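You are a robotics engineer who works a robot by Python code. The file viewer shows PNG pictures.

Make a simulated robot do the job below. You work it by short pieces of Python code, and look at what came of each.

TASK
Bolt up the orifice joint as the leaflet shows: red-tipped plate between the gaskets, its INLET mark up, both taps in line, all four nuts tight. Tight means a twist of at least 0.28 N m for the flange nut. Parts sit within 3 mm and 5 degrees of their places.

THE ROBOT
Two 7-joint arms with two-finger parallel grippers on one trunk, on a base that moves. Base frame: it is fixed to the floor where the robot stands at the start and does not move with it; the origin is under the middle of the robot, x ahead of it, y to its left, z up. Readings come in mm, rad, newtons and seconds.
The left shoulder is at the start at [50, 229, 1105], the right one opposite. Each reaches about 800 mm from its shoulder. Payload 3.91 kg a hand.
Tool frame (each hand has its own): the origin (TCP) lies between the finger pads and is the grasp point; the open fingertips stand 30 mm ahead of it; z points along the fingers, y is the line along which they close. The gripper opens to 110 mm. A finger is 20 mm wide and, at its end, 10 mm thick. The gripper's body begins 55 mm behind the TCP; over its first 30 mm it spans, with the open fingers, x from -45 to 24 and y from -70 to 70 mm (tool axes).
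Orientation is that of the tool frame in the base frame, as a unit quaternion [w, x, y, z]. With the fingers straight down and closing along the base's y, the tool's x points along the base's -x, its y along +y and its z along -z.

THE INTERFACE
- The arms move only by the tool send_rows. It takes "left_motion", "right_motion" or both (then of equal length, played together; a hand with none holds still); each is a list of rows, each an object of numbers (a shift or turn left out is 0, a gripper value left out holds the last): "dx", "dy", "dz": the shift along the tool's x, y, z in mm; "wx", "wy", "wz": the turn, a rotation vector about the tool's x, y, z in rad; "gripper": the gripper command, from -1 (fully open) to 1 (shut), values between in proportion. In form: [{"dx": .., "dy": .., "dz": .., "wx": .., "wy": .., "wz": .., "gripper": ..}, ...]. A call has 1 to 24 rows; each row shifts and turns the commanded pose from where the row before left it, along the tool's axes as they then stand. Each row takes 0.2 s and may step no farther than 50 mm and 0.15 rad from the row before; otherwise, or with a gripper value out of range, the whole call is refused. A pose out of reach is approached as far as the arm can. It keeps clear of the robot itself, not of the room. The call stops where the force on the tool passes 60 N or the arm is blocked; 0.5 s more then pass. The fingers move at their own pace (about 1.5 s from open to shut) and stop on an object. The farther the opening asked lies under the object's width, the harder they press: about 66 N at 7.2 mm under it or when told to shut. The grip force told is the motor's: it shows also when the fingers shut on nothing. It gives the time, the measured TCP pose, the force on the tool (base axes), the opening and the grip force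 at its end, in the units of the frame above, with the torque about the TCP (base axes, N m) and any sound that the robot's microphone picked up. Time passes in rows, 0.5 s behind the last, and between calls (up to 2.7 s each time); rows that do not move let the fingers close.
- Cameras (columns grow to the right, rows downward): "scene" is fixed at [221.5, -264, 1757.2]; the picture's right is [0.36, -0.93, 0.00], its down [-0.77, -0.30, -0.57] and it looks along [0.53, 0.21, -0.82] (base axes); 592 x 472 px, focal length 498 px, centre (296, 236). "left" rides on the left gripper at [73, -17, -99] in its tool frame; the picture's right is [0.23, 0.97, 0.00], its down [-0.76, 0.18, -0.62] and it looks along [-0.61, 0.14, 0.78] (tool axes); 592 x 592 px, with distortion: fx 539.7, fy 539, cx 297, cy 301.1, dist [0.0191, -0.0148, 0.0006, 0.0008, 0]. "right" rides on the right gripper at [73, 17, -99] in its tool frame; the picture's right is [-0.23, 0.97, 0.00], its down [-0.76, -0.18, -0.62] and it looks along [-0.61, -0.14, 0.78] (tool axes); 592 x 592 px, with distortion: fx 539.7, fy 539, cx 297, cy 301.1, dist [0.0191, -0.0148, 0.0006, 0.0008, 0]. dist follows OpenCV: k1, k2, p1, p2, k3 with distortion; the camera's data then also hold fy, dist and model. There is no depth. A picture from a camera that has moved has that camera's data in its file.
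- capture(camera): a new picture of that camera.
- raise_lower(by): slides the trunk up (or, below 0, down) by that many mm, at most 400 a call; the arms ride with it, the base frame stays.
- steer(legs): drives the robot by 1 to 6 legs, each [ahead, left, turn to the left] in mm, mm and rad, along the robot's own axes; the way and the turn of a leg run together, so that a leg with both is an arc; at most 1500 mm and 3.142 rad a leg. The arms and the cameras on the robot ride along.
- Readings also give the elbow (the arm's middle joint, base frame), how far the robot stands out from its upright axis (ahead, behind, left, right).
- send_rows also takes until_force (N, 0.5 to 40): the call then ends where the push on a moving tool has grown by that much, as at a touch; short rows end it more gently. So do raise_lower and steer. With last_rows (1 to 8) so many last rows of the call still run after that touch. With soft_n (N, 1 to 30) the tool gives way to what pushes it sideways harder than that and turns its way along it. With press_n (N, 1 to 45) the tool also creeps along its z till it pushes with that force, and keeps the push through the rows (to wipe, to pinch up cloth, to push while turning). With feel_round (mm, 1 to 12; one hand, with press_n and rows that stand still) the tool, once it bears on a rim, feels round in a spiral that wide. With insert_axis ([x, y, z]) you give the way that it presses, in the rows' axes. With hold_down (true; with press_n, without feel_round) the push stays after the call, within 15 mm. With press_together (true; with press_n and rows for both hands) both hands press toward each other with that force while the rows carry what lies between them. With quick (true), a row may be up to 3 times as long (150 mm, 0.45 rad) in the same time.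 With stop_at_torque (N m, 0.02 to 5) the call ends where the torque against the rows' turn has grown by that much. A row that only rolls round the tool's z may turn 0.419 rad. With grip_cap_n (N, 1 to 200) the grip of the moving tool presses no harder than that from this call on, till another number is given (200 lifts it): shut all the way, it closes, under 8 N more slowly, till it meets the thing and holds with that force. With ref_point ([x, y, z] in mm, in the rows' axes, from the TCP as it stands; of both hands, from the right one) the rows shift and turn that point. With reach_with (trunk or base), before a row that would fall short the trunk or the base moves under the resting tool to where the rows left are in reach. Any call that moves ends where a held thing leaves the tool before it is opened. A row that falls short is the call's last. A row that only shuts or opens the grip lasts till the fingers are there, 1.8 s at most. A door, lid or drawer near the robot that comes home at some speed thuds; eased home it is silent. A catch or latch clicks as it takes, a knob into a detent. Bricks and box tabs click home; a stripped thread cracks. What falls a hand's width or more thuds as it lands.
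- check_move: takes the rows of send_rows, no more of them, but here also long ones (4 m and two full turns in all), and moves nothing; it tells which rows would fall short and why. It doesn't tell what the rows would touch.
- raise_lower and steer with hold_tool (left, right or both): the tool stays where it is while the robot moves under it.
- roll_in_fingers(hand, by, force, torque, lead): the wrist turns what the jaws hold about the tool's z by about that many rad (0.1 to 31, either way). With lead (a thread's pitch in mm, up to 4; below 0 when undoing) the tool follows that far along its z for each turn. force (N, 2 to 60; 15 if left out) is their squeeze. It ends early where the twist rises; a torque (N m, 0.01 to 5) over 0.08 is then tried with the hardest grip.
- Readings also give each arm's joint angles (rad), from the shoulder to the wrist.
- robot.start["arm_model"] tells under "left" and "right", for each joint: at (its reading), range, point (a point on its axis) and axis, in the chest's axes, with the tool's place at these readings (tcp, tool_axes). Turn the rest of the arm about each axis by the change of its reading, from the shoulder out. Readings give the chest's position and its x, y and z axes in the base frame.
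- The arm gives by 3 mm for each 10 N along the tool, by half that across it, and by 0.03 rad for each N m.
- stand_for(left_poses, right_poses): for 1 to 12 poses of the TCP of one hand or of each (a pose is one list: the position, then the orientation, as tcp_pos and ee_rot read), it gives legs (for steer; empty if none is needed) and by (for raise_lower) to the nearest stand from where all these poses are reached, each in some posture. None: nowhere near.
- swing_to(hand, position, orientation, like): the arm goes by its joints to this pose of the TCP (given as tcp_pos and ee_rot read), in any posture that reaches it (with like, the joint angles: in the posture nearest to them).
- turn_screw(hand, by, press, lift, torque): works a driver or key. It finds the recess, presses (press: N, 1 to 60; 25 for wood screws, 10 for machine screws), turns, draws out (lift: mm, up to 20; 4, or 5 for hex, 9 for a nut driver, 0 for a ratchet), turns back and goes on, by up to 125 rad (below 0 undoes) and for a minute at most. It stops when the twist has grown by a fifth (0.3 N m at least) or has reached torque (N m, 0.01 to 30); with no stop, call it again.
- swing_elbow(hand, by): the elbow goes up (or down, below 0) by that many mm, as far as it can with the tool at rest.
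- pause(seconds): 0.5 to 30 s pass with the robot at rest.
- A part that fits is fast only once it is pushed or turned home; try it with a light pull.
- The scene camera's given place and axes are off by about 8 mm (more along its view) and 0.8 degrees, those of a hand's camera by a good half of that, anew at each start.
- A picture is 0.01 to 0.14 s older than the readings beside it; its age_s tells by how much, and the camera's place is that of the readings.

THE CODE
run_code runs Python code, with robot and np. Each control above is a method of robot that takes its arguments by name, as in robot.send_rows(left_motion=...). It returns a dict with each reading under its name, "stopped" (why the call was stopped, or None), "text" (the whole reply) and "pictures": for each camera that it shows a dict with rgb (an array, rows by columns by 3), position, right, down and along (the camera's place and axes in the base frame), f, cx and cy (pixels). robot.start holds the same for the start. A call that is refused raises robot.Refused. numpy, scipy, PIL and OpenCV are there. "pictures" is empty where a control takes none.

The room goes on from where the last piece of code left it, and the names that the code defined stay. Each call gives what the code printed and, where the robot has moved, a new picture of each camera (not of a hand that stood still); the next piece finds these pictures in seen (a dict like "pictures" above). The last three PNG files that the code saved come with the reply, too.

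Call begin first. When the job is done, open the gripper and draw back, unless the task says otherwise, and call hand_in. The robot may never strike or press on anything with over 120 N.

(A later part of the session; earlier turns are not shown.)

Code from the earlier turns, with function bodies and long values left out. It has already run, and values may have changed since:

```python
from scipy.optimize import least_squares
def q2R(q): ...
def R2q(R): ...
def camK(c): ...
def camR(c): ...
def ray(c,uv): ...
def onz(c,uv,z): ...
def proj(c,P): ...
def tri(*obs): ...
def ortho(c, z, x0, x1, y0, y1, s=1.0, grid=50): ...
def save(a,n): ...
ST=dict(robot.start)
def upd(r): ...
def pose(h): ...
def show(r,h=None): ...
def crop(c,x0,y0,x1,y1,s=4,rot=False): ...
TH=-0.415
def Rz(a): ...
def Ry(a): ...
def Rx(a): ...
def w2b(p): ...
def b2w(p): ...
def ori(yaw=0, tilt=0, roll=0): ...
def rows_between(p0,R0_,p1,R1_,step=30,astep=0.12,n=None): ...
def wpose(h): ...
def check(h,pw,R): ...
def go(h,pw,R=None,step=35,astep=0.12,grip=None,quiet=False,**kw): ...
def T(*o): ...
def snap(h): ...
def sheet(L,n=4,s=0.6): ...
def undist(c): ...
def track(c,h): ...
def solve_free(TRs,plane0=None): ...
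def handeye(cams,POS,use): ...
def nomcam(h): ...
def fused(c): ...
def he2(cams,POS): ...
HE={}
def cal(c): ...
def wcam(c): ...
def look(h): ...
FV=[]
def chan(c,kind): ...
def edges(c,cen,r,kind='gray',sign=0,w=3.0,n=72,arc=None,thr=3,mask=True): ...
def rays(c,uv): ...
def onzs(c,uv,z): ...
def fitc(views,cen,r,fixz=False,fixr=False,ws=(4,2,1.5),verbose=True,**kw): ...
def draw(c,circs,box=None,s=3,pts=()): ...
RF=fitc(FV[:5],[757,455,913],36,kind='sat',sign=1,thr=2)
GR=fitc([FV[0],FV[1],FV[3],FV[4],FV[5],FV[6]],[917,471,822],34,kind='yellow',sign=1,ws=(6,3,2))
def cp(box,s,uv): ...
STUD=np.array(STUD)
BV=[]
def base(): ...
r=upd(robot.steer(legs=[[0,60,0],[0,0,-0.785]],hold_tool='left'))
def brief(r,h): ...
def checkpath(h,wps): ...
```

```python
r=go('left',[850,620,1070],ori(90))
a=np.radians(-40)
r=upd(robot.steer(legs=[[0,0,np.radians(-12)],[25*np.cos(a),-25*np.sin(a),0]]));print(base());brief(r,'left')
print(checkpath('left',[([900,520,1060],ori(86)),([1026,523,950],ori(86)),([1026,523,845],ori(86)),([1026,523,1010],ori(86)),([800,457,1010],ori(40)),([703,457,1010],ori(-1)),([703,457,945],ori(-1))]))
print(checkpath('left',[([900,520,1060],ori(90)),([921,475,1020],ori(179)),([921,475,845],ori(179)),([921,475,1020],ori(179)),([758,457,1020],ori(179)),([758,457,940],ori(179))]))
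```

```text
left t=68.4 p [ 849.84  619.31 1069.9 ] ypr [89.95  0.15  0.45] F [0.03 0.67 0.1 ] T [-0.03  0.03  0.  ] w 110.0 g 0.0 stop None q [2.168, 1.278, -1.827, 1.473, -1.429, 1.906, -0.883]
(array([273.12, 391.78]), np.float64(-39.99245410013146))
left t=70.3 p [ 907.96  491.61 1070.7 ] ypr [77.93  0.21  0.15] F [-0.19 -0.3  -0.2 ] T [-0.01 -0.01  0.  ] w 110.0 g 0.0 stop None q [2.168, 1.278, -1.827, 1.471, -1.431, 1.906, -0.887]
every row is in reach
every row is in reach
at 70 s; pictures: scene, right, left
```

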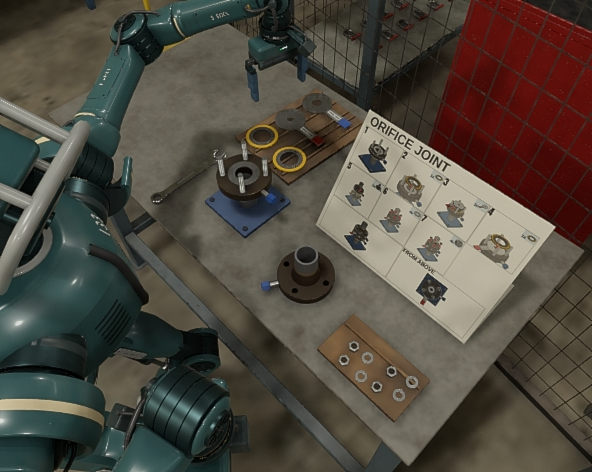

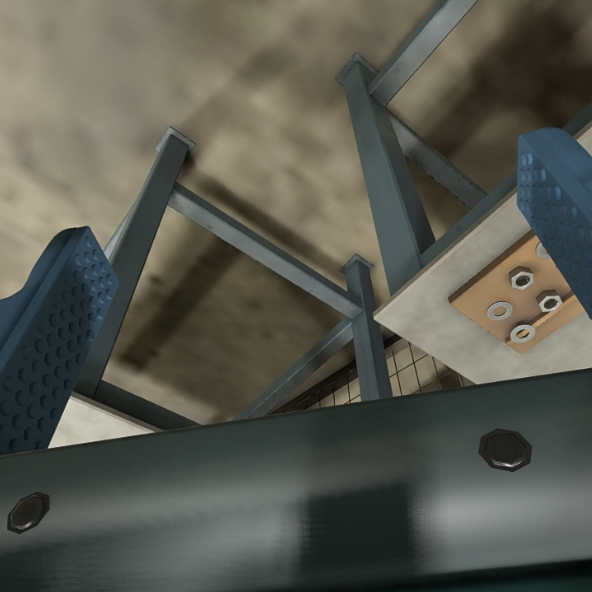

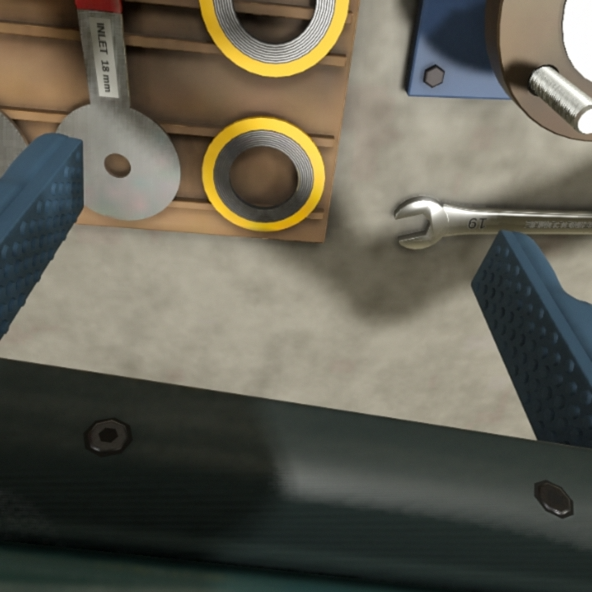

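```python
GV=[look('left')]
r=go('left',[850,470,1050],ori(150))
r=go('left',[800,457,1040],ori(176)); c=look('left'); FV.append(c)
fitc([c],RF[:3],36.5,kind='sat',sign=1,thr=2,fixz=True)
fitc([c],RF[:3],20.2,kind='gray',sign=1,fixz=True)
r=go('left',[960,475,1010],ori(176)); GV.append(look('left'))
r=go('left',[921,475,920],ori(176)); GV.append(look('left'))
for c in GV: fitc([c],GR[:3],35,kind='yellow',sign=1,fixz=True)
GR=fitc([FV[0],FV[1],FV[3],FV[4],FV[5],FV[6]]+GV,GR[:3],35,kind='yellow',sign=1)
save(draw(FV[-1],[RF]+[np.r_[s,5] for s in STUD],s=2),'a.png')
```

```text
left t=73.0 p [ 850.38  469.52 1050.  ] ypr [149.88  -0.1    0.2 ] F [-0.45  0.78  0.2 ] T [0.01 0.03 0.  ] w 110.0 g 0.0 stop None q [2.196, 1.354, -1.855, 1.758, -1.377, 1.868, 0.586]
left t=74.2 p [ 799.37  457.32 1038.9 ] ypr [176.34   0.05  -0.22] F [0.27 0.12 0.2 ] T [-0.01 -0.04 -0.01] w 110.0 g 0.0 stop None q [2.187, 1.393, -1.827, 1.962, -1.335, 1.859, 1.223]
circle [756.65 457.7  911.78  36.71] n [72] mad 0.07
circle [756.73 457.73 911.78  20.16] n [72] mad 0.05
left t=75.7 p [ 960.54  473.47 1011.  ] ypr [175.76   0.22   0.06] F [-1.07  0.95 -0.3 ] T [-0.02  0.   -0.02] w 110.0 g 0.1 stop None q [2.002, 1.175, -1.883, 1.265, -1.438, 1.707, 0.698]
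left t=77.0 p [922.65 476.12 919.3 ] ypr [176.12   0.03  -0.11] F [-0.29  0.42 -0.5 ] T [ 0.04 -0.04  0.  ] w 110.0 g 0.1 stop None q [1.855, 1.309, -1.915, 1.536, -1.496, 1.504, 0.843]
circle [921.62 475.33 823.19  34.9 ] n [35] mad 0.03
circle [919.98 475.21 823.19  34.95] n [72] mad 0.05
circle [920.75 476.12 823.19  34.95] n [72] mad 0.05
circle [920.51 475.12 823.67  34.88] n [72, 71, 67, 67, 72, 43, 35, 72, 72] mad 0.27
at 77 s; pictures: scene, left, a.png
```

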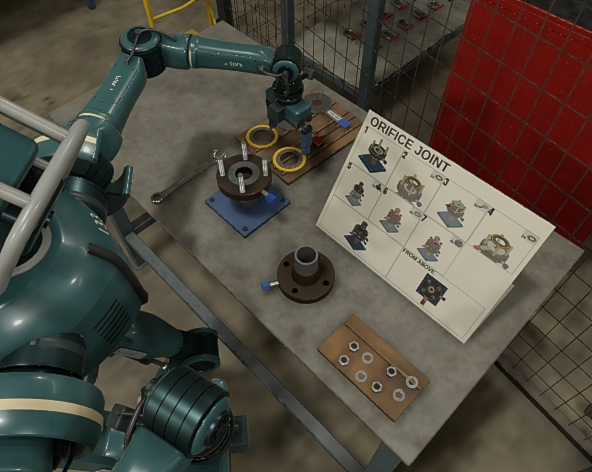

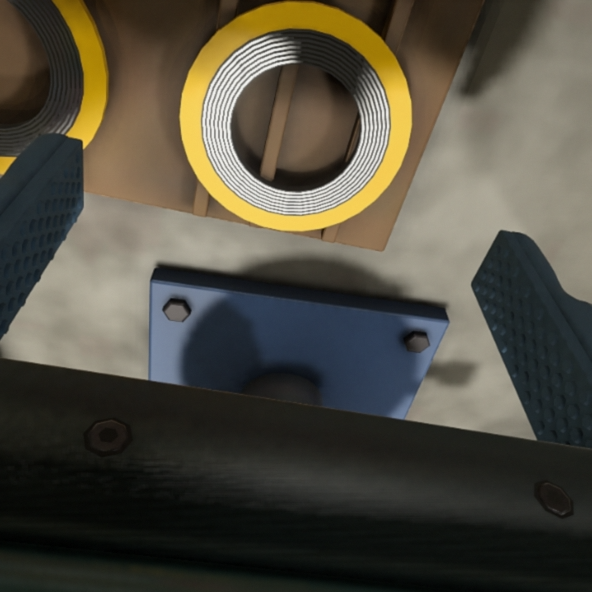

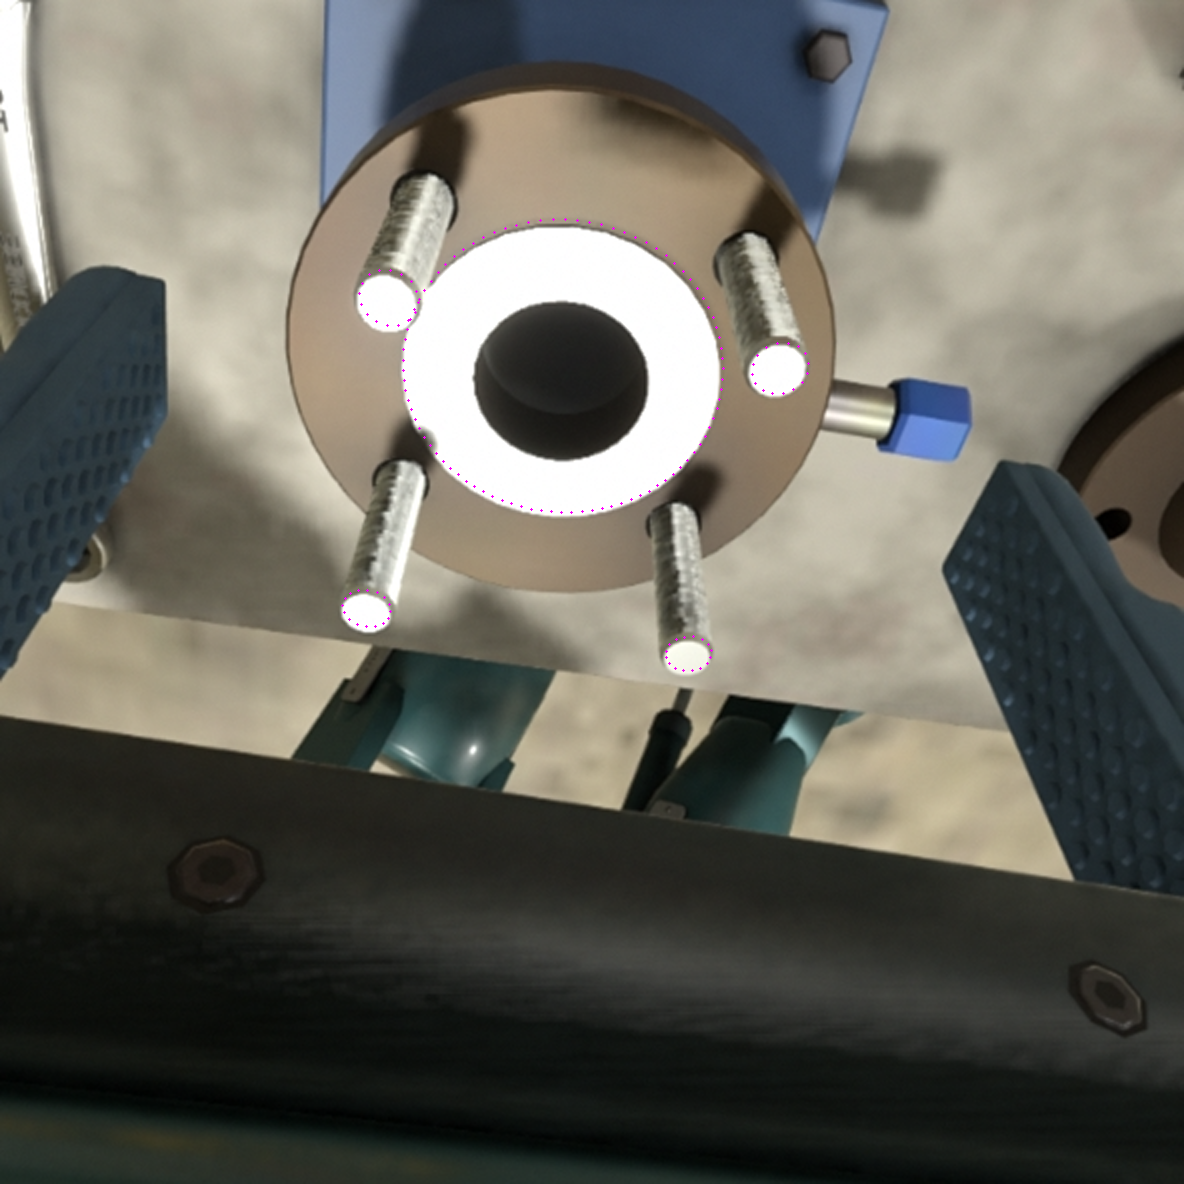

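```python
def tcam(c):
    d=dict(c); t,M=HE[c['h']]; d['position']=t; d['right'],d['down'],d['along']=M[:,0],M[:,1],M[:,2]; return d
def ony(c,uv,y):
    o,v=ray(c,uv); return o+v*(y-o[1])/v[1]
tc=tcam(GV[-1])
for uv,y in [((500.5,231),55),((471.5,285),55),((82,139),-55),((84,205),-55)]: print(ony(tc,uv,y))
def G(w): return float(np.clip(1-w/55,-1,1))
def rel(h,d=(0,0,0),yaw=0,step=20,n=None,grip=None,quiet=False,hold=0,**kw):
    p,R=pose(h); rows=rows_between(p,R,p+w2b(d),Rz(np.radians(yaw))@R,step,0.12,n)
    if grip is not None: rows[0]['gripper']=grip
    rows+=[dict(dx=0)]*hold
    r=upd(robot.send_rows(**{h+'_motion':rows},**kw))
    if not quiet or r['stopped']: brief(r,h)
    return r
def grip(h,w,**kw):
    r=upd(robot.send_rows(**{h+'_motion':[dict(gripper=G(w))]},**kw)); brief(r,h); return r
grip('left',100)
r=go('left',[920.6,475.2,865],ori(176),step=20); c=look('left'); print(c['tcp'])
x=fitc([c],GR[:3],35,kind='yellow',sign=1,fixr=True); print(x[:3]-c['tcp'])
```

```text
[ 9.99 55.   27.81]
[-8.67 55.   27.47]
[ 11.62 -55.    25.6 ]
[ -7.01 -55.    26.58]
left t=77.5 p [922.65 476.12 919.4 ] ypr [176.12   0.03  -0.11] F [0.22 0.75 0.5 ] T [0.   0.   0.04] w 99.8 g 0.0 stop None q [1.855, 1.311, -1.915, 1.536, -1.496, 1.504, 0.843]
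left t=78.5 p [920.39 474.8  864.5 ] ypr [176.23   0.03  -0.11] F [-1.04 -0.13  0.7 ] T [ 0.01  0.   -0.01] w 99.8 g 0.1 stop None q [1.796, 1.292, -2.016, 1.527, -1.497, 1.346, 0.846]
[921.1  475.6  864.71]
circle [920.97 475.46 822.69  35.  ] n [72] mad 0.04
[ -0.12  -0.14 -42.02]
at 79 s; pictures: scene, left
```

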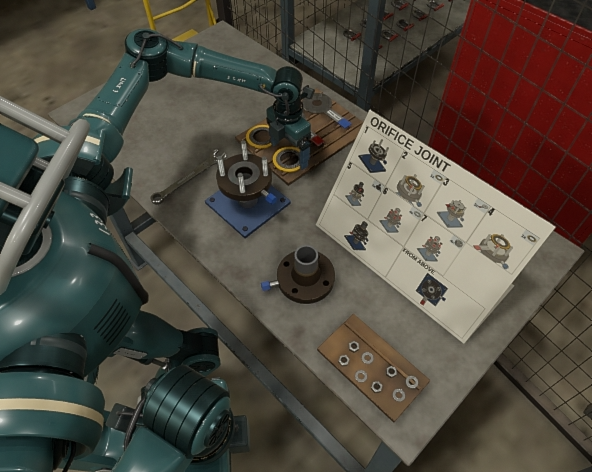

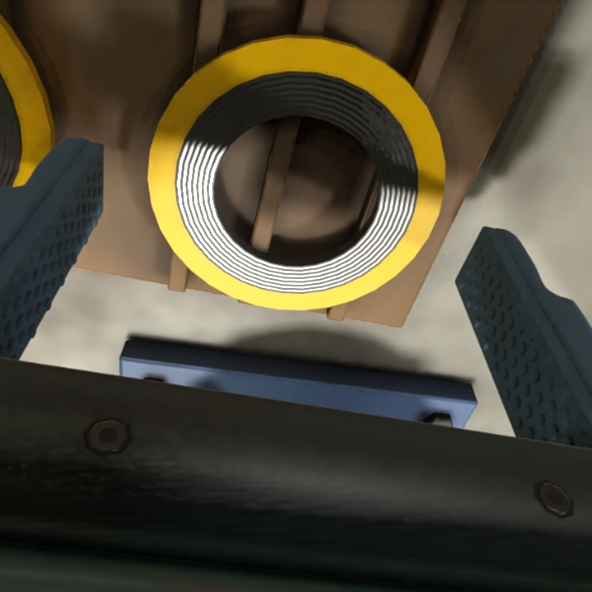

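```python
r=rel('left',(0,0,-15))
r=rel('left',(0,0,-11),step=0.7,until_force=2.5); c=look('left'); print(c['tcp'])
x=fitc([c],GR[:3],35,kind='yellow',sign=1,fixr=True); print(x[:3]-c['tcp'])
print(r['text'])
```

```text
left t=79.1 p [920.16 475.57 850.  ] ypr [176.23   0.03  -0.11] F [ 0.04 -0.09 -0.2 ] T [-0.02  0.    0.04] w 99.8 g 0.1 stop None q [1.761, 1.283, -2.023, 1.52, -1.501, 1.307, 0.848]
left t=82.8 p [918.52 473.1  841.2 ] ypr [176.12   0.03  -0.11] F [ 0.58 -0.07  0.1 ] T [ 0.05 -0.02 -0.02] w 99.8 g 0.1 stop stopped in row 16 (left hand): the force on the tool changed by as much as was asked; the commanded pose now lies on the row's line, as far along as the tool got q [1.74, 1.278, -2.025, 1.513, -1.503, 1.285, 0.846]
    ["stopped in row 16 (left hand): the force on the tool changed by as much as was asked; the commanded pose now lies on the row's line, as far along as the tool got"]
[919.58 473.84 841.78]
circle [919.81 474.38 822.91  35.  ] n [72] mad 0.05
[  0.24   0.54 -18.87]
clock: 82.8
left_tcp_pos: [1031.3, 62.6, 841.2]
left_ee_rot: [-0.001, 0.971, -0.239, 0.0]
left_wrist_force: [0.5, -0.3, 0.1]
left_wrist_torque: [0.04, -0.04, -0.02]
left_width: 99.8
left_finger_force: 0.1
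left_joint angles: [1.74, 1.278, -2.025, 1.513, -1.503, 1.285, 0.846]
left_elbow: [943.4, 338.7, 1116.2]
right_tcp_pos: [292.7, -135.1, 1120.0]
right_ee_rot: [0.003, 0.528, 0.849, 0.001]
right_wrist_force: [-0.1, 0.8, -0.4]
right_wrist_torque: [-0.01, -0.06, 0.0]
right_width: 109.9
right_finger_force: 0.0
right_joint angles: [-0.314, 2.018, 0.927, 2.171, -0.887, 1.747, -2.201]
right_elbow: [1.5, -68.1, 1242.8]
left joints allow a turn about the tool's z of: [3.84, -2.094]
trunk travel left (down, up): [-326.0, 177.0]
robot x, y, heading: [408.0, 248.3, -1.113]
stands out: [515.0, 295.0, 579.0, 572.0]
chest position: [408.2, 248.1, 1105.9]
chest axes: [[0.4418, -0.8971, 0.0], [0.8971, 0.4418, 0.0], [-0.0001, 0.0, 1.0]]
stopped in row 16 (left hand): the force on the tool changed by as much as was asked; the commanded pose now lies on the row's line, as far along as the tool got
at 83 s; pictures: scene, left
```

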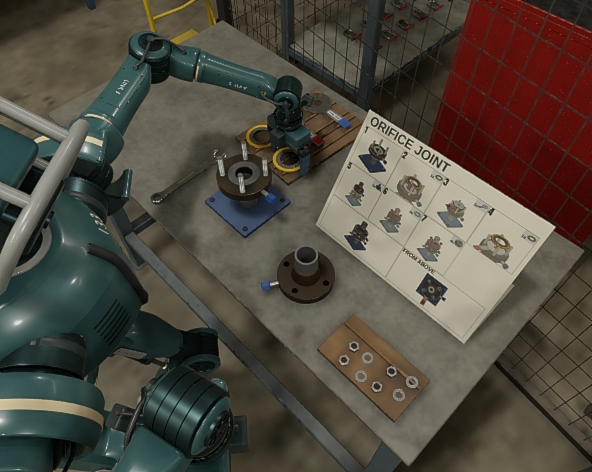

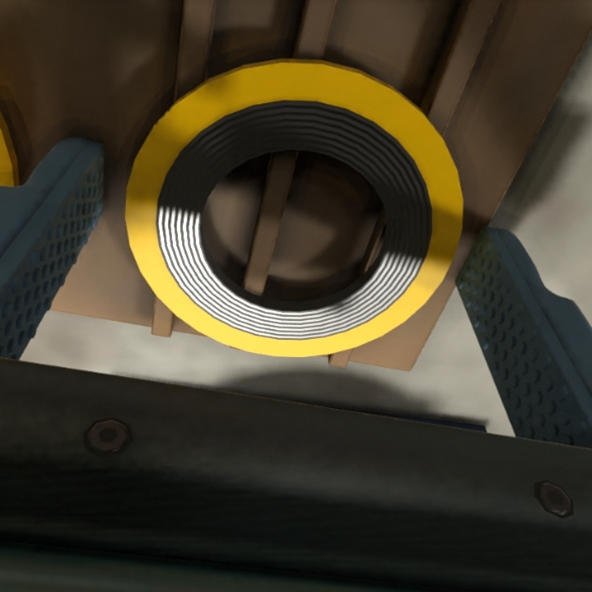

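```python
r=rel('left',(0.2,0.5,5.0),hold=1); c=look('left'); x=fitc([c],GR[:3],35,kind='yellow',sign=1,fixr=True); print(x[:3]-c['tcp'])
r=grip('left',0,grip_cap_n=25)
r=rel('left',(0,0,20),step=5,hold=2)
c=look('left')
def fit_ring(c,cen,r,kind='yellow',sign=1,ws=(3,1.5,1.5),**kw):
    # 5-dof fit of a circle of known radius in one view; returns centre, tilt (deg about u, v)
    x=fitc([c],cen,r,kind=kind,sign=sign,fixr=True,verbose=False,ws=ws,**kw)
    e=edges(c,x[:3],r,kind,sign,w=2,**kw); v=rays(c,e); o=c['position']
    def res(y):
        n=np.array([y[3],y[4],1.]); n/=np.linalg.norm(n); p=o+v*((y[:3]-o)@n/(v@n))[:,None]
        return np.linalg.norm(p-y[:3],axis=1)-r
    s=least_squares(res,np.r_[x[:3],0,0],loss='cauchy',f_scale=0.2)
    return s.x[:3],np.degrees(s.x[3:]),np.median(np.abs(s.fun))
p,t,e=fit_ring(c,c['tcp']+[0,0,-24],35); print(p-c['tcp'],t,e,c['Rt'].T@(p-c['tcp']))
```

```text
left t=83.4 p [920.27 475.07 846.8 ] ypr [176.23   0.03  -0.11] F [-0.43 -0.52 -0.4 ] T [0.   0.04 0.03] w 99.8 g 0.1 stop None q [1.749, 1.283, -2.018, 1.517, -1.503, 1.299, 0.846]
circle [920.83 474.83 823.54  35.  ] n [72] mad 0.05
[  0.15  -0.14 -23.23]
left t=85.3 p [920.36 475.11 847.  ] ypr [175.76  -0.     0.  ] F [-0.16  0.37 -0.1 ] T [-0.02 -0.01 -0.03] w 83.3 g 19.4 stop None q [1.749, 1.283, -2.018, 1.517, -1.504, 1.299, 0.84]
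left t=87.0 p [919.56 475.19 865.9 ] ypr [175.76  -0.17   0.19] F [-0.47 -0.42 -1.2 ] T [ 0.   -0.01 -0.03] w 83.3 g 19.7 stop None q [1.784, 1.3, -1.991, 1.536, -1.506, 1.353, 0.841]
[  0.1    0.19 -23.75] [0.21 0.18] 0.03741342726417329 [ 0.01 -0.26 23.75]
at 87 s; pictures: scene, left
```

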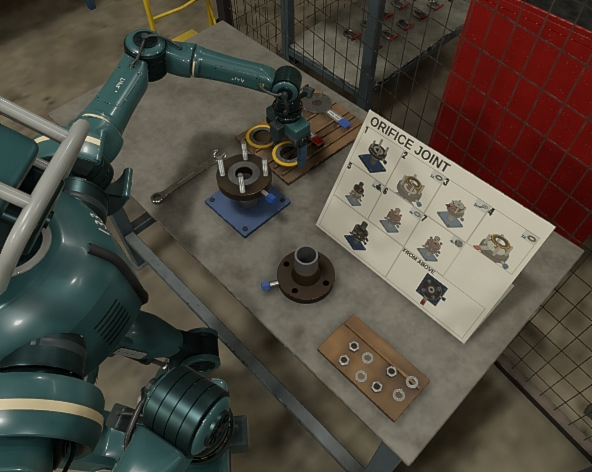

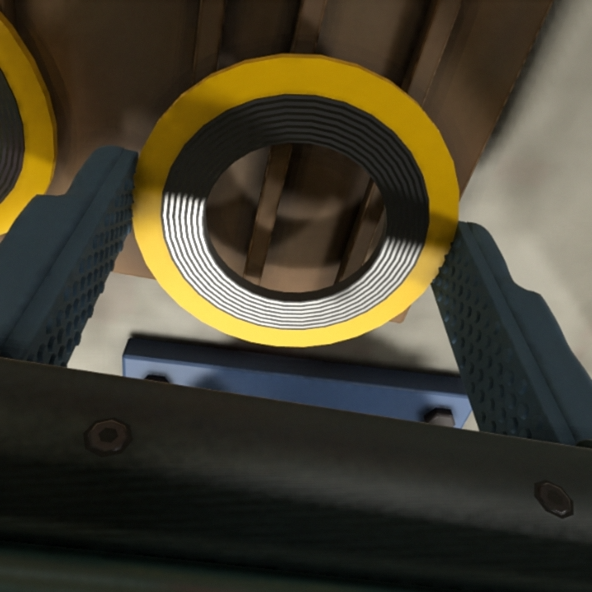

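```python
r=go('left',[920,475,1015],ori(176),step=25)
r=go('left',[757.7,457.5,1015],ori(179.1),step=25)
r=go('left',[757.7,457.5,1000],ori(179.1),step=10)
c=look('left')
p,t,e=fit_ring(c,c['tcp']+[0,0,-24],35); print(c['tcp'],p,t,e,c['Rt'].T@(p-c['tcp']))
save(draw(c,[RF]+[np.r_[s,5] for s in STUD],(60,0,540,420),3),'a.png')
```

```text
left t=88.7 p [ 920.31  474.98 1015.6 ] ypr [176.34   0.25  -0.06] F [-0.08 -0.8  -0.7 ] T [-0.01  0.02  0.03] w 83.3 g 19.5 stop None q [2.035, 1.272, -1.854, 1.487, -1.45, 1.747, 0.84]
left t=91.7 p [ 757.58  456.93 1013.6 ] ypr [179.07  -0.58  -0.01] F [ 1.26  0.12 -0.6 ] T [0.03 0.01 0.  ] w 83.3 g 19.6 stop None q [2.077, 1.473, -1.751, 2.162, -1.354, 1.808, 1.393]
left t=92.6 p [ 758.34  457.93 1000.1 ] ypr [179.07   0.25  -0.06] F [-0.52 -0.56 -0.7 ] T [0.03 0.03 0.  ] w 83.3 g 19.7 stop None q [2.046, 1.484, -1.766, 2.168, -1.375, 1.775, 1.384]
[758.1  458.55 999.48] [758.   458.82 975.71] [0.65 0.04] 0.04298886324717088 [ 0.02 -0.27 23.77]
at 93 s; pictures: scene, left, a.png
```

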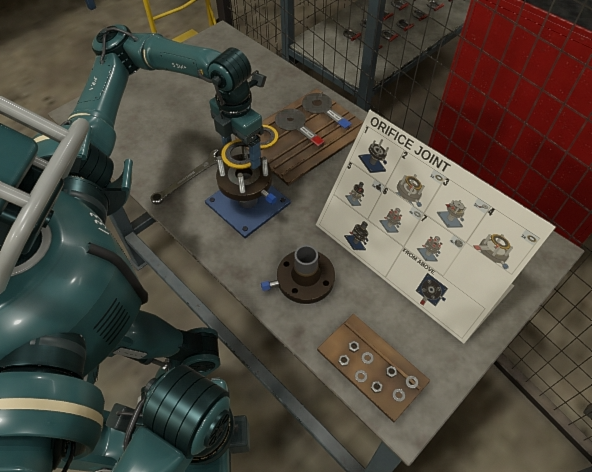

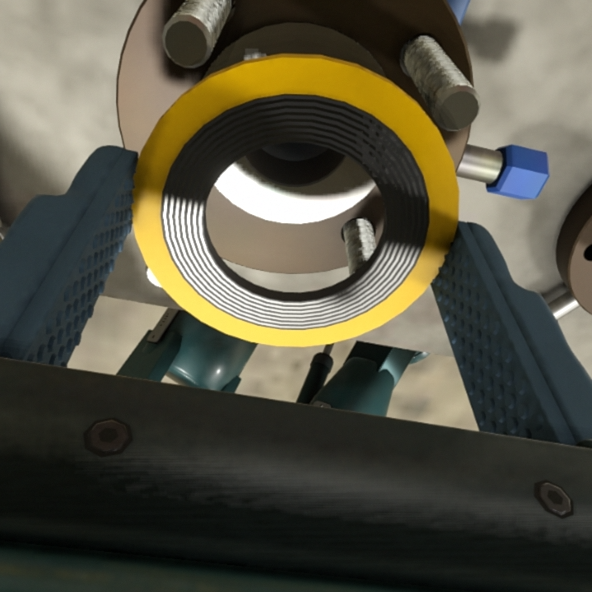

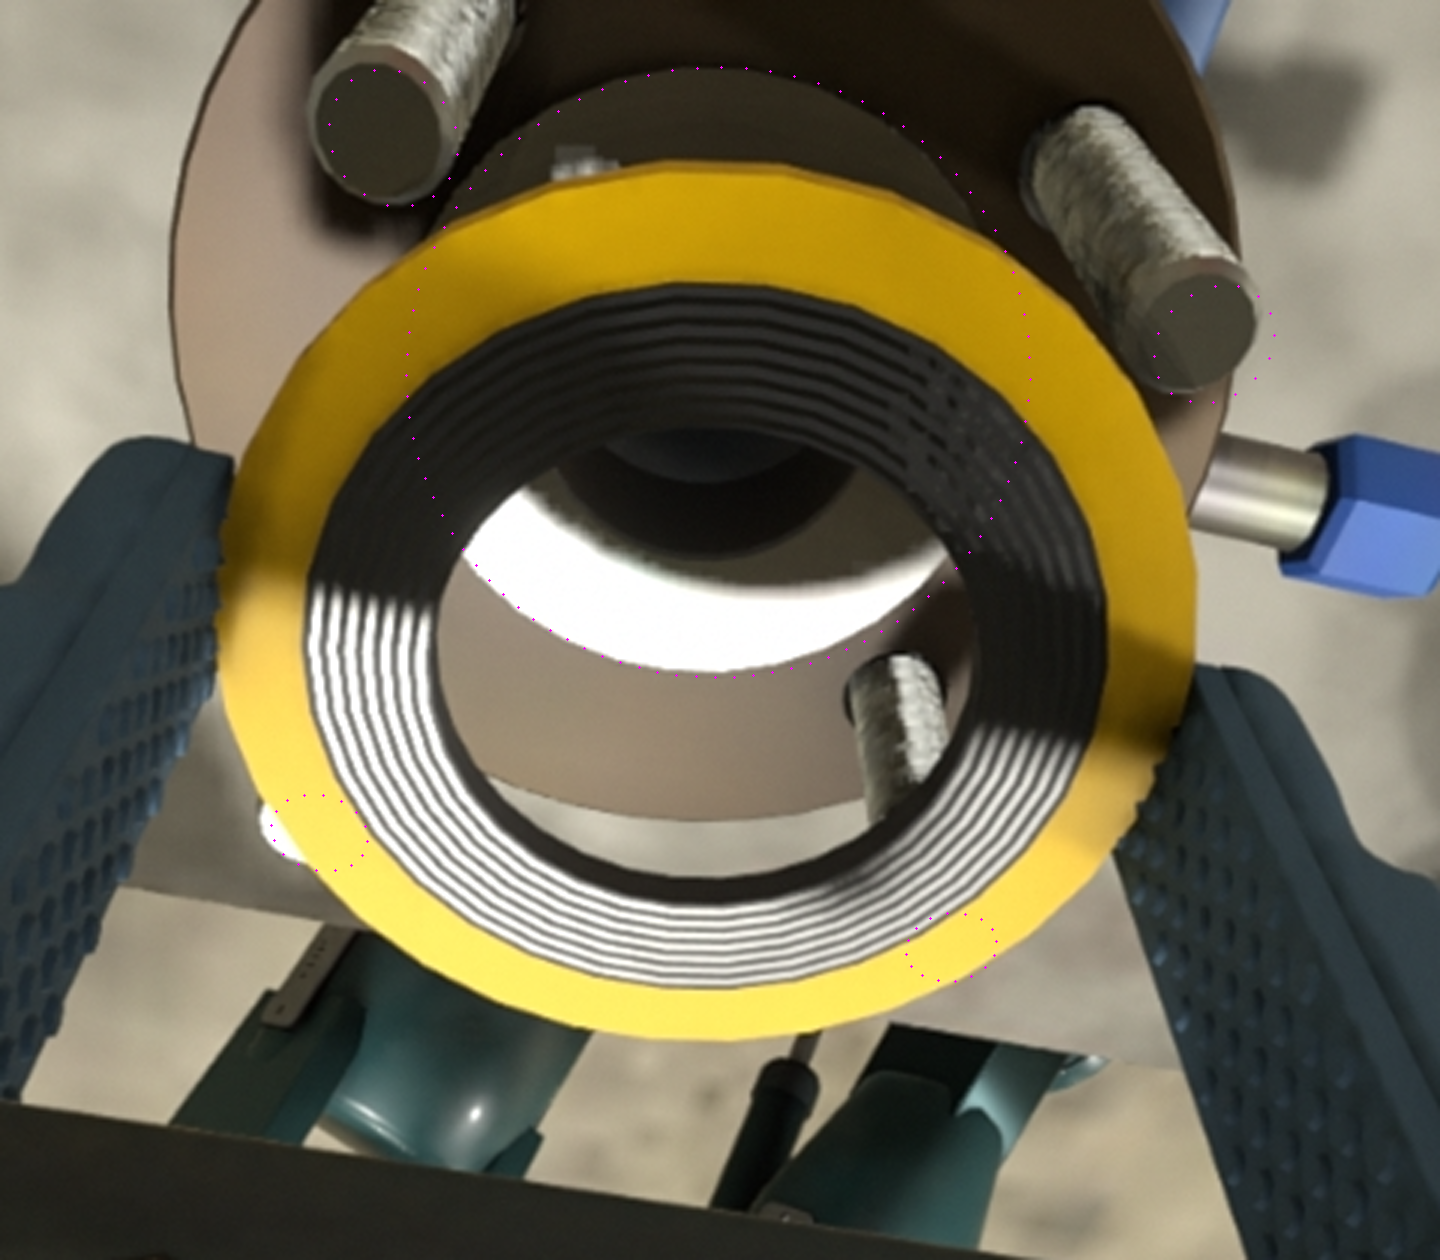

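```python
def shift_from(c,pairs,sd=0.7):
    # find translation error of the camera estimate from known points <-> pixels
    def res(d):
        cc=dict(c); cc['position']=c['position']+d
        return np.r_[np.concatenate([(proj(cc,P)[0]-np.array(uv))/0.7 for P,uv in pairs]),d/sd]
    s=least_squares(res,np.zeros(3)); return s.x,s.fun[:-3]*0.7
d,e=shift_from(c,[(STUD[3],cp((60,0),3,(378,131))),(STUD[2],cp((60,0),3,(1197,333)))]);print(d,e,p+d)
off=np.array([757.85,457.45])-(p+d)[:2]; print(off)
r=rel('left',(off[0],off[1],-6),hold=1)
r=rel('left',(0,0,-24),step=1.5,until_force=3)
```

```text
[-0.26 -1.33  0.81] [ 0.03 -0.57  0.29  0.86] [757.75 457.49 976.52]
[ 0.1  -0.04]
left t=93.1 p [758.81 457.37 994.1 ] ypr [179.07   0.34   0.07] F [ 0.77  0.23 -0.5 ] T [-0.01  0.03  0.03] w 83.3 g 20.3 stop None q [2.033, 1.487, -1.773, 2.171, -1.386, 1.761, 1.382]
left t=96.9 p [757.78 458.44 970.2 ] ypr [179.07   0.25  -0.06] F [ 0.03 -0.31 -0.4 ] T [-0.03  0.01  0.02] w 83.3 g 20.0 stop None q [1.979, 1.504, -1.801, 2.192, -1.44, 1.7, 1.375]
at 97 s; pictures: scene, left
```

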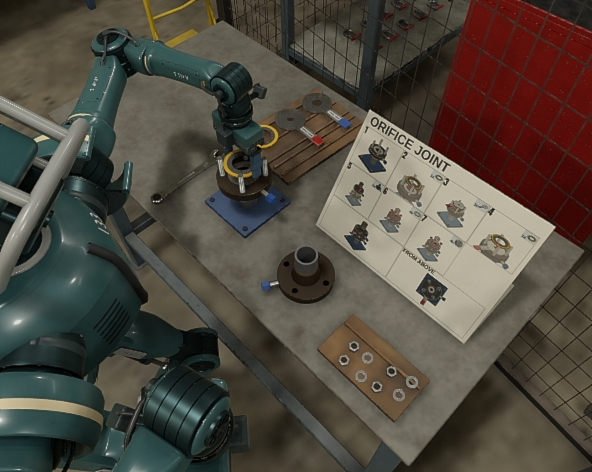

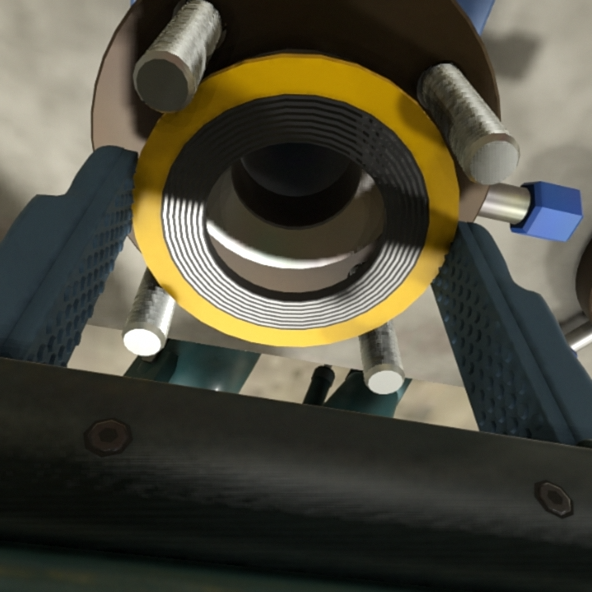

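```python
r=rel('left',(0,0,-24),step=2,until_force=3)
if not r['stopped']:
    r=rel('left',(0,0,-9),step=0.5,until_force=2.5)
c=look('left')
p,t,e=fit_ring(c,c['tcp']+[0,0,-24],35); print(c['tcp'],p,t,e,c['Rt'].T@(p-c['tcp']))
save(draw(c,[np.r_[s,5] for s in STUD],(60,0,560,440),3),'a.png')
```

```text
left t=99.8 p [757.87 456.52 946.5 ] ypr [179.07   0.36  -0.04] F [ 0.37 -0.6  -0.6 ] T [0.01 0.03 0.03] w 83.3 g 19.5 stop None q [1.925, 1.515, -1.829, 2.204, -1.494, 1.637, 1.374]
left t=103.6 p [758.52 458.01 939.6 ] ypr [179.07   0.25  -0.06] F [-0.42 -0.29  0.2 ] T [ 0.   -0.01  0.01] w 83.3 g 19.7 stop stopped in row 16 (left hand): the force on the tool changed by as much as was asked; the commanded pose now lies on the row's line, as far along as the tool got q [1.909, 1.517, -1.836, 2.208, -1.51, 1.62, 1.372]
    ["stopped in row 16 (left hand): the force on the tool changed by as much as was asked; the commanded pose now lies on the row's line, as far along as the tool got"]
[758.41 458.39 940.07] [758.36 458.67 916.35] [ 0.59 -0.03] 0.04395685592388432 [ 0.02 -0.27 23.72]
at 104 s; pictures: scene, left, a.png
```

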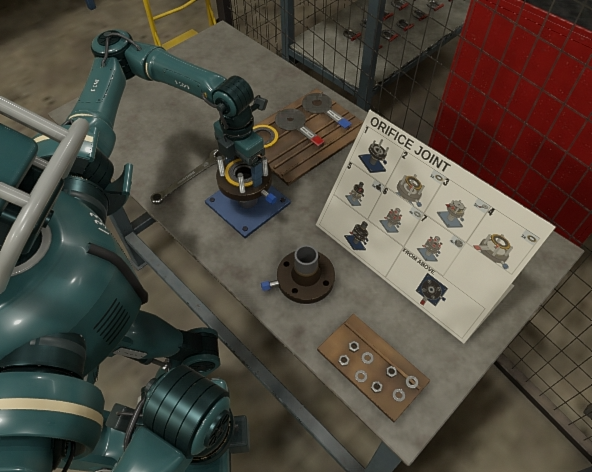

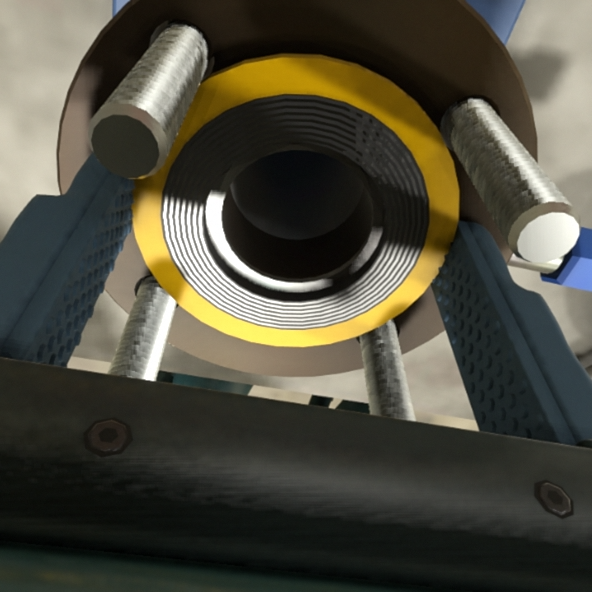

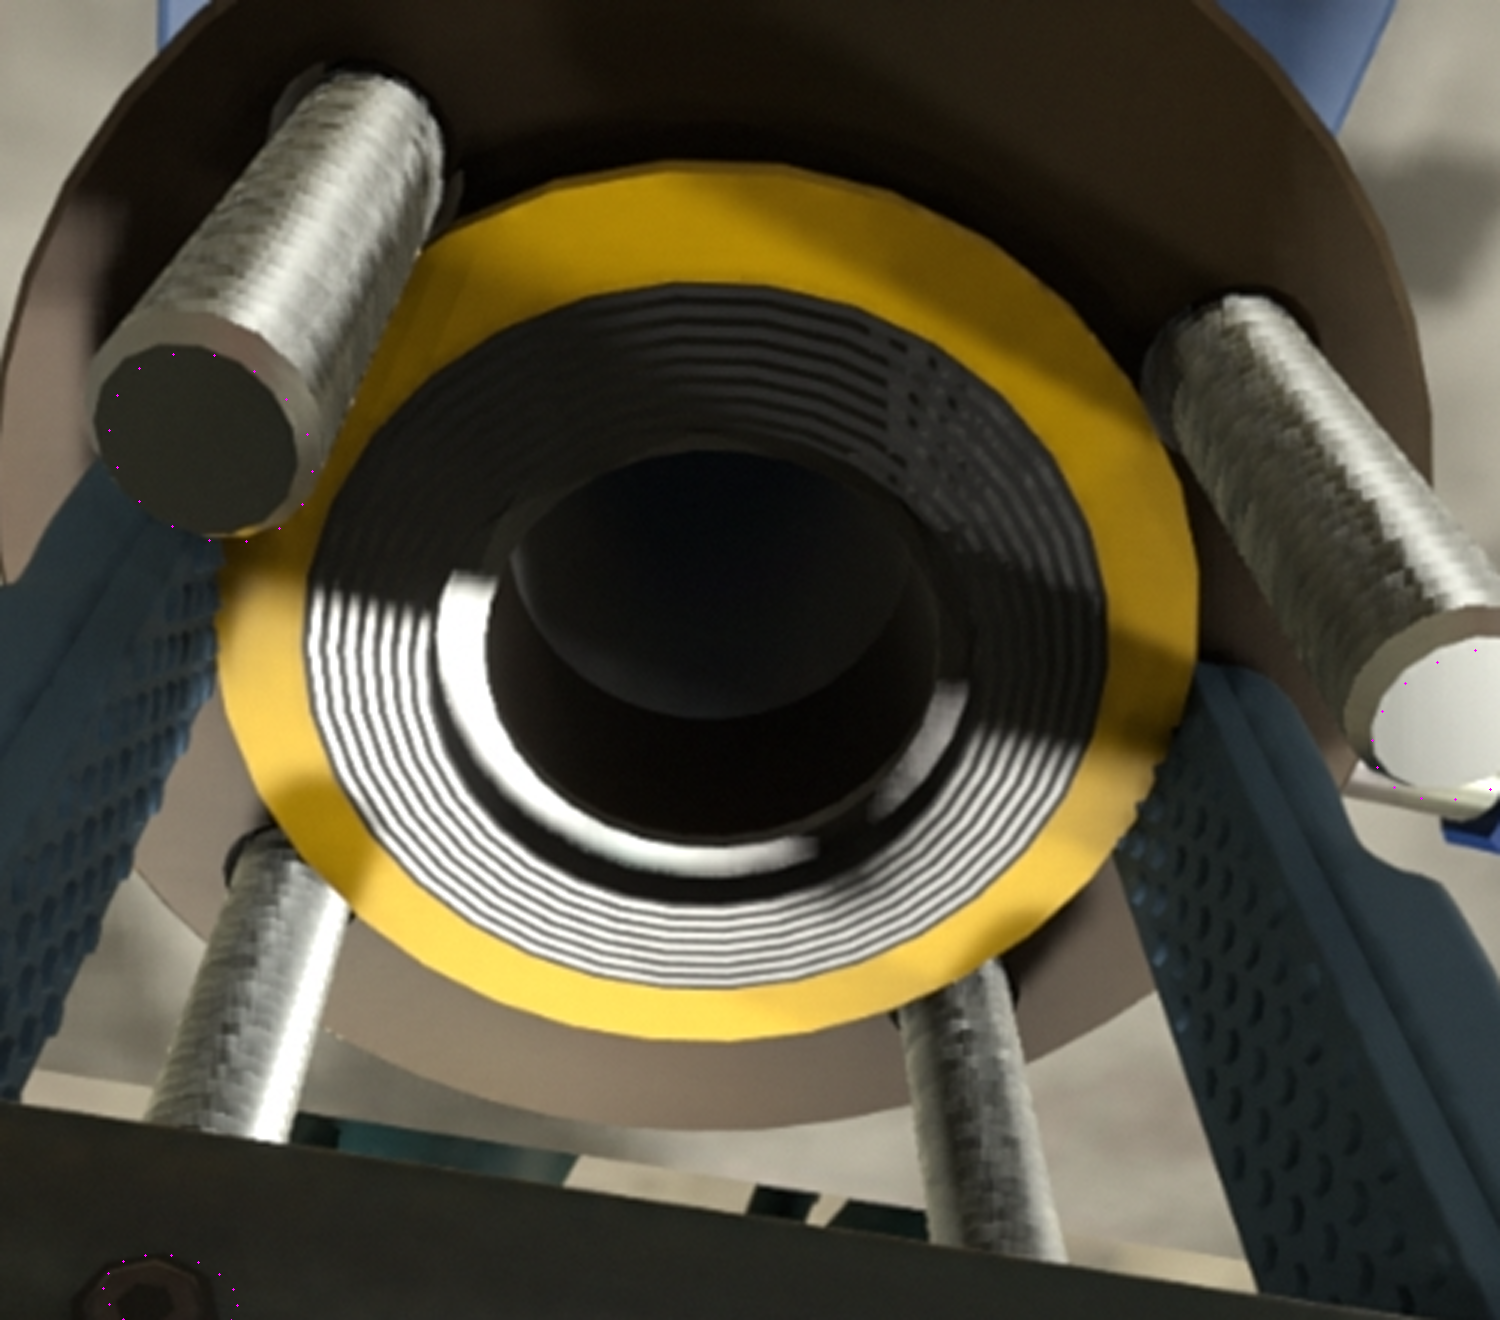

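```python
grip('left',96)
r=rel('left',(0,0,75),step=10)
r=go('left',[790,457,1030],ori(176)); c=look('left')
x=fitc([c],[757.8,457.5,916.3],35,kind='yellow',sign=1,fixz=True)
y=fitc([c],RF[:3],20.2,kind='gray',sign=1,fixz=True)
save(draw(c,[x,y],(60,0,560,440),2),'a.png')
r=go('left',[900,480,1030],ori(120))
r=go('left',[1020,500,960],ori(86.3),grip=G(56))
PV=[look('left')]
r=go('left',[1026.3,523.5,900],ori(86.3))
PV.append(look('left'))
save(sheet(PV,2,1.2),'b.png')
```

```text
left t=104.2 p [758.43 457.97 939.6 ] ypr [179.07   0.25  -0.06] F [1.09 0.26 1.  ] T [-0.02 -0.03  0.04] w 96.2 g 0.0 stop None q [1.909, 1.518, -1.836, 2.208, -1.51, 1.62, 1.372]
left t=106.1 p [ 756.74  457.33 1014.7 ] ypr [179.18   0.25  -0.06] F [-0.09 -0.04  0.3 ] T [-0.02 -0.04 -0.01] w 96.2 g 0.1 stop None q [2.012, 1.473, -1.682, 2.155, -1.346, 1.819, 1.393]
left t=106.8 p [ 790.34  456.73 1031.5 ] ypr [175.9    0.33   0.08] F [ 0.43  0.52 -0.8 ] T [ 0.03 -0.01  0.01] w 96.2 g 0.1 stop None q [2.012, 1.426, -1.663, 2.012, -1.354, 1.854, 1.239]
circle [758.77 458.07 916.3   34.86] n [72] mad 0.06
circle [758.53 457.45 911.78  20.19] n [72] mad 0.04
left t=109.1 p [ 901.19  480.43 1030.9 ] ypr [119.69   0.15  -0.33] F [-0.31 -0.03 -0.2 ] T [-0.01 -0.05 -0.02] w 96.2 g 0.1 stop None q [1.963, 1.325, -1.695, 1.576, -1.48, 1.827, -0.099]
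left t=110.8 p [1019.67  499.96  959.  ] ypr [86.29 -0.31 -0.08] F [0.18 0.08 1.1 ] T [-0.03  0.01  0.01] w 72.2 g 0.0 stop None q [1.745, 1.091, -1.728, 0.934, -1.503, 1.613, -1.1]
left t=112.4 p [1025.73  524.16  898.8 ] ypr [86.45 -0.08  0.31] F [-0.17  0.14  1.2 ] T [0.   0.02 0.01] w 55.9 g 0.1 stop None q [1.649, 1.107, -1.792, 0.885, -1.447, 1.48, -1.168]
at 112 s; pictures: scene, left, a.png, b.png
```

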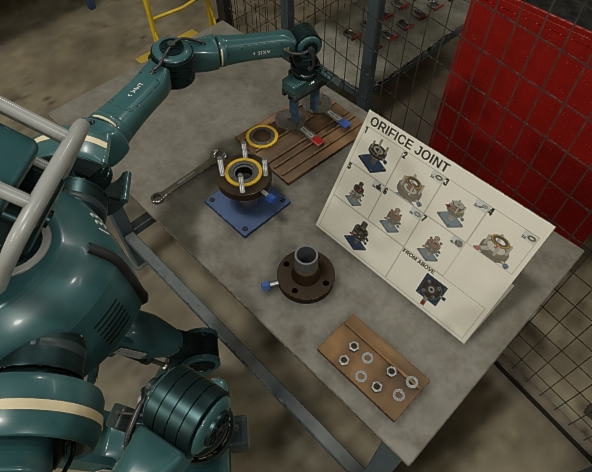

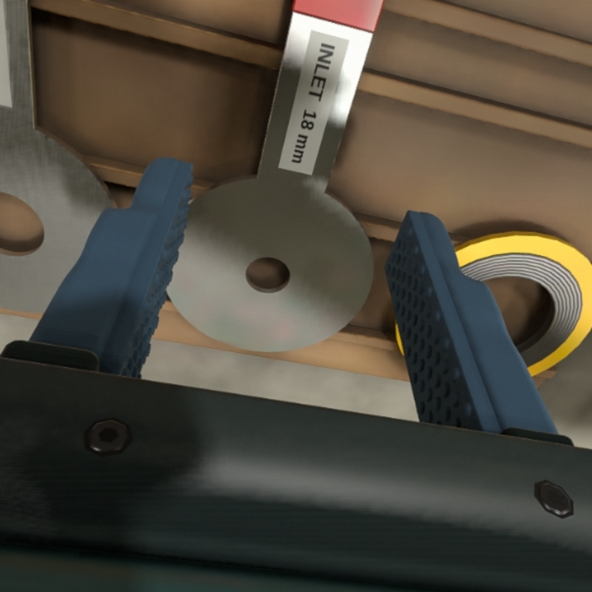

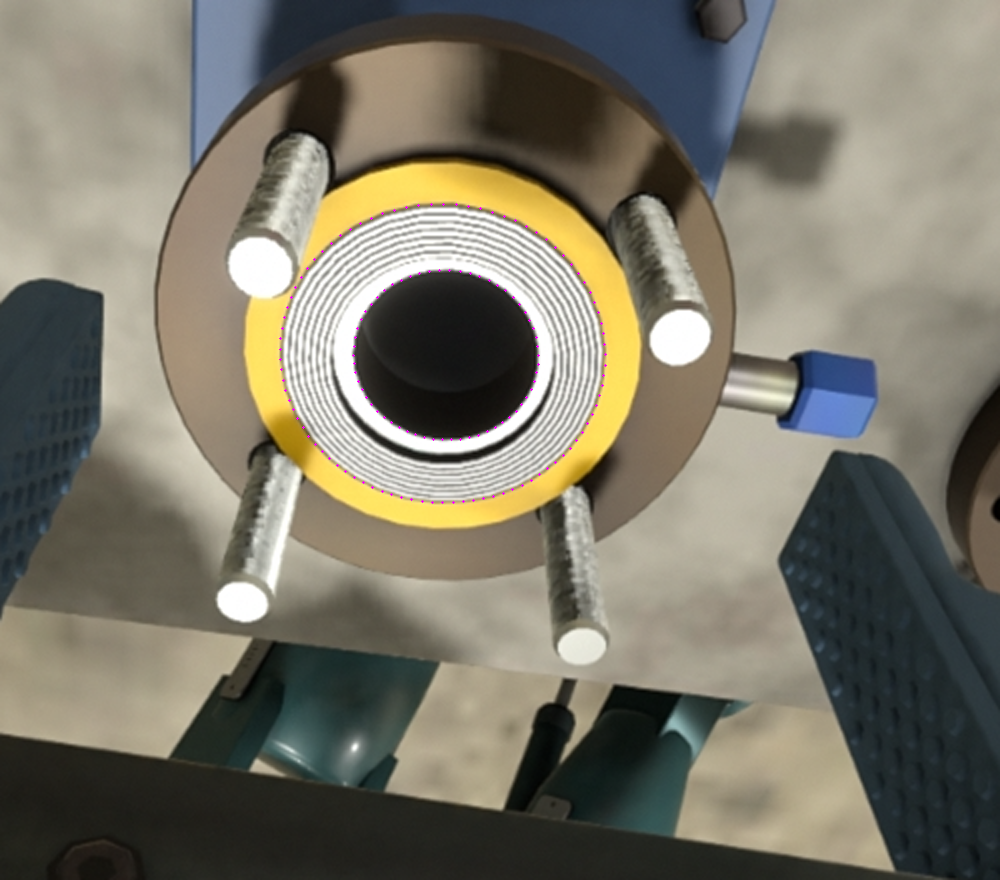

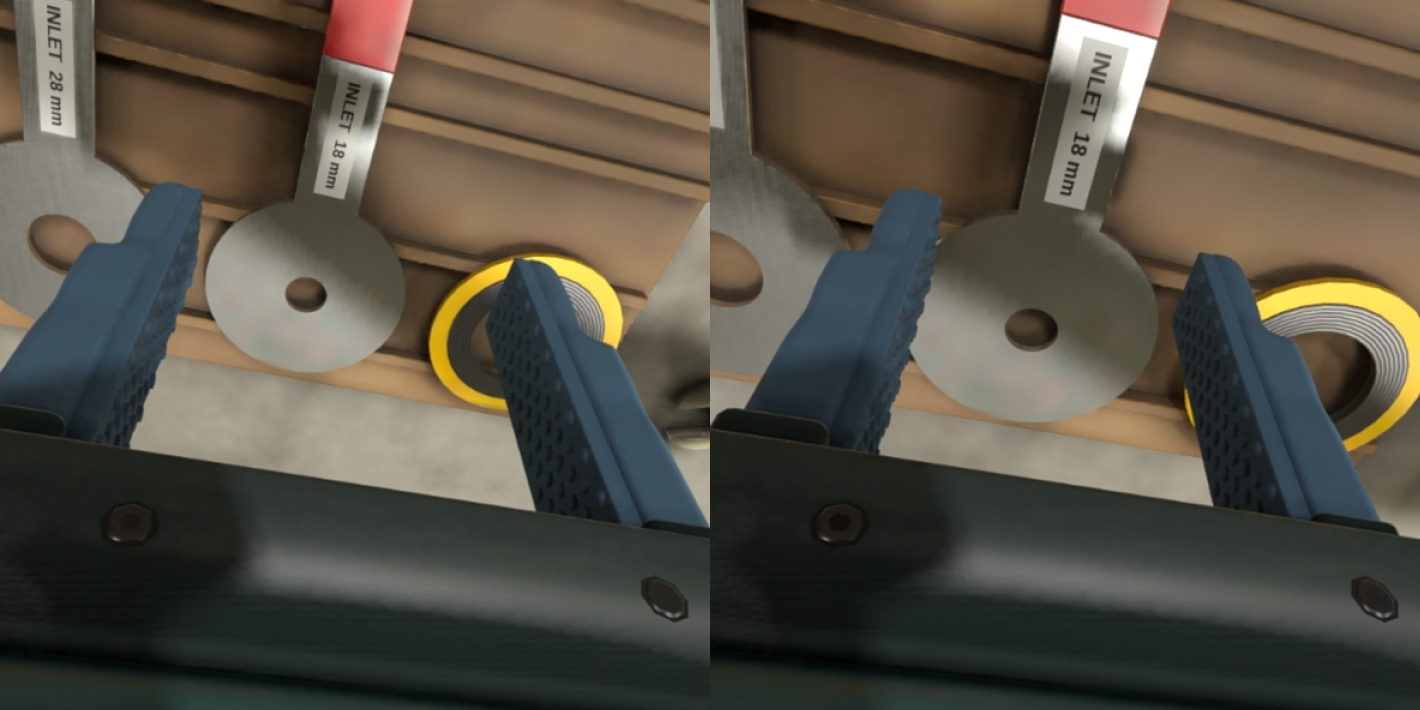

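```python
c=PV[1]
x=fitc(PV,[1029.9,578.7,821],42,kind='sat',sign=1,arc=(0,110))
x=fitc([c],[1029.9,578.7,821],42,kind='sat',sign=1,arc=(0,110),fixz=True,fixr=True); print(c['tcp'])
o=ortho(c,821,970,1090,460,630,7,10); save(o,'a.png')
```

```text
circle [1028.22  583.02  815.36   44.11] n [44, 38] mad 0.09
circle [1028.08  579.65  821.     42.  ] n [40] mad 0.26
[1026.63  523.6   898.96]
at 112 s; pictures: a.png
```

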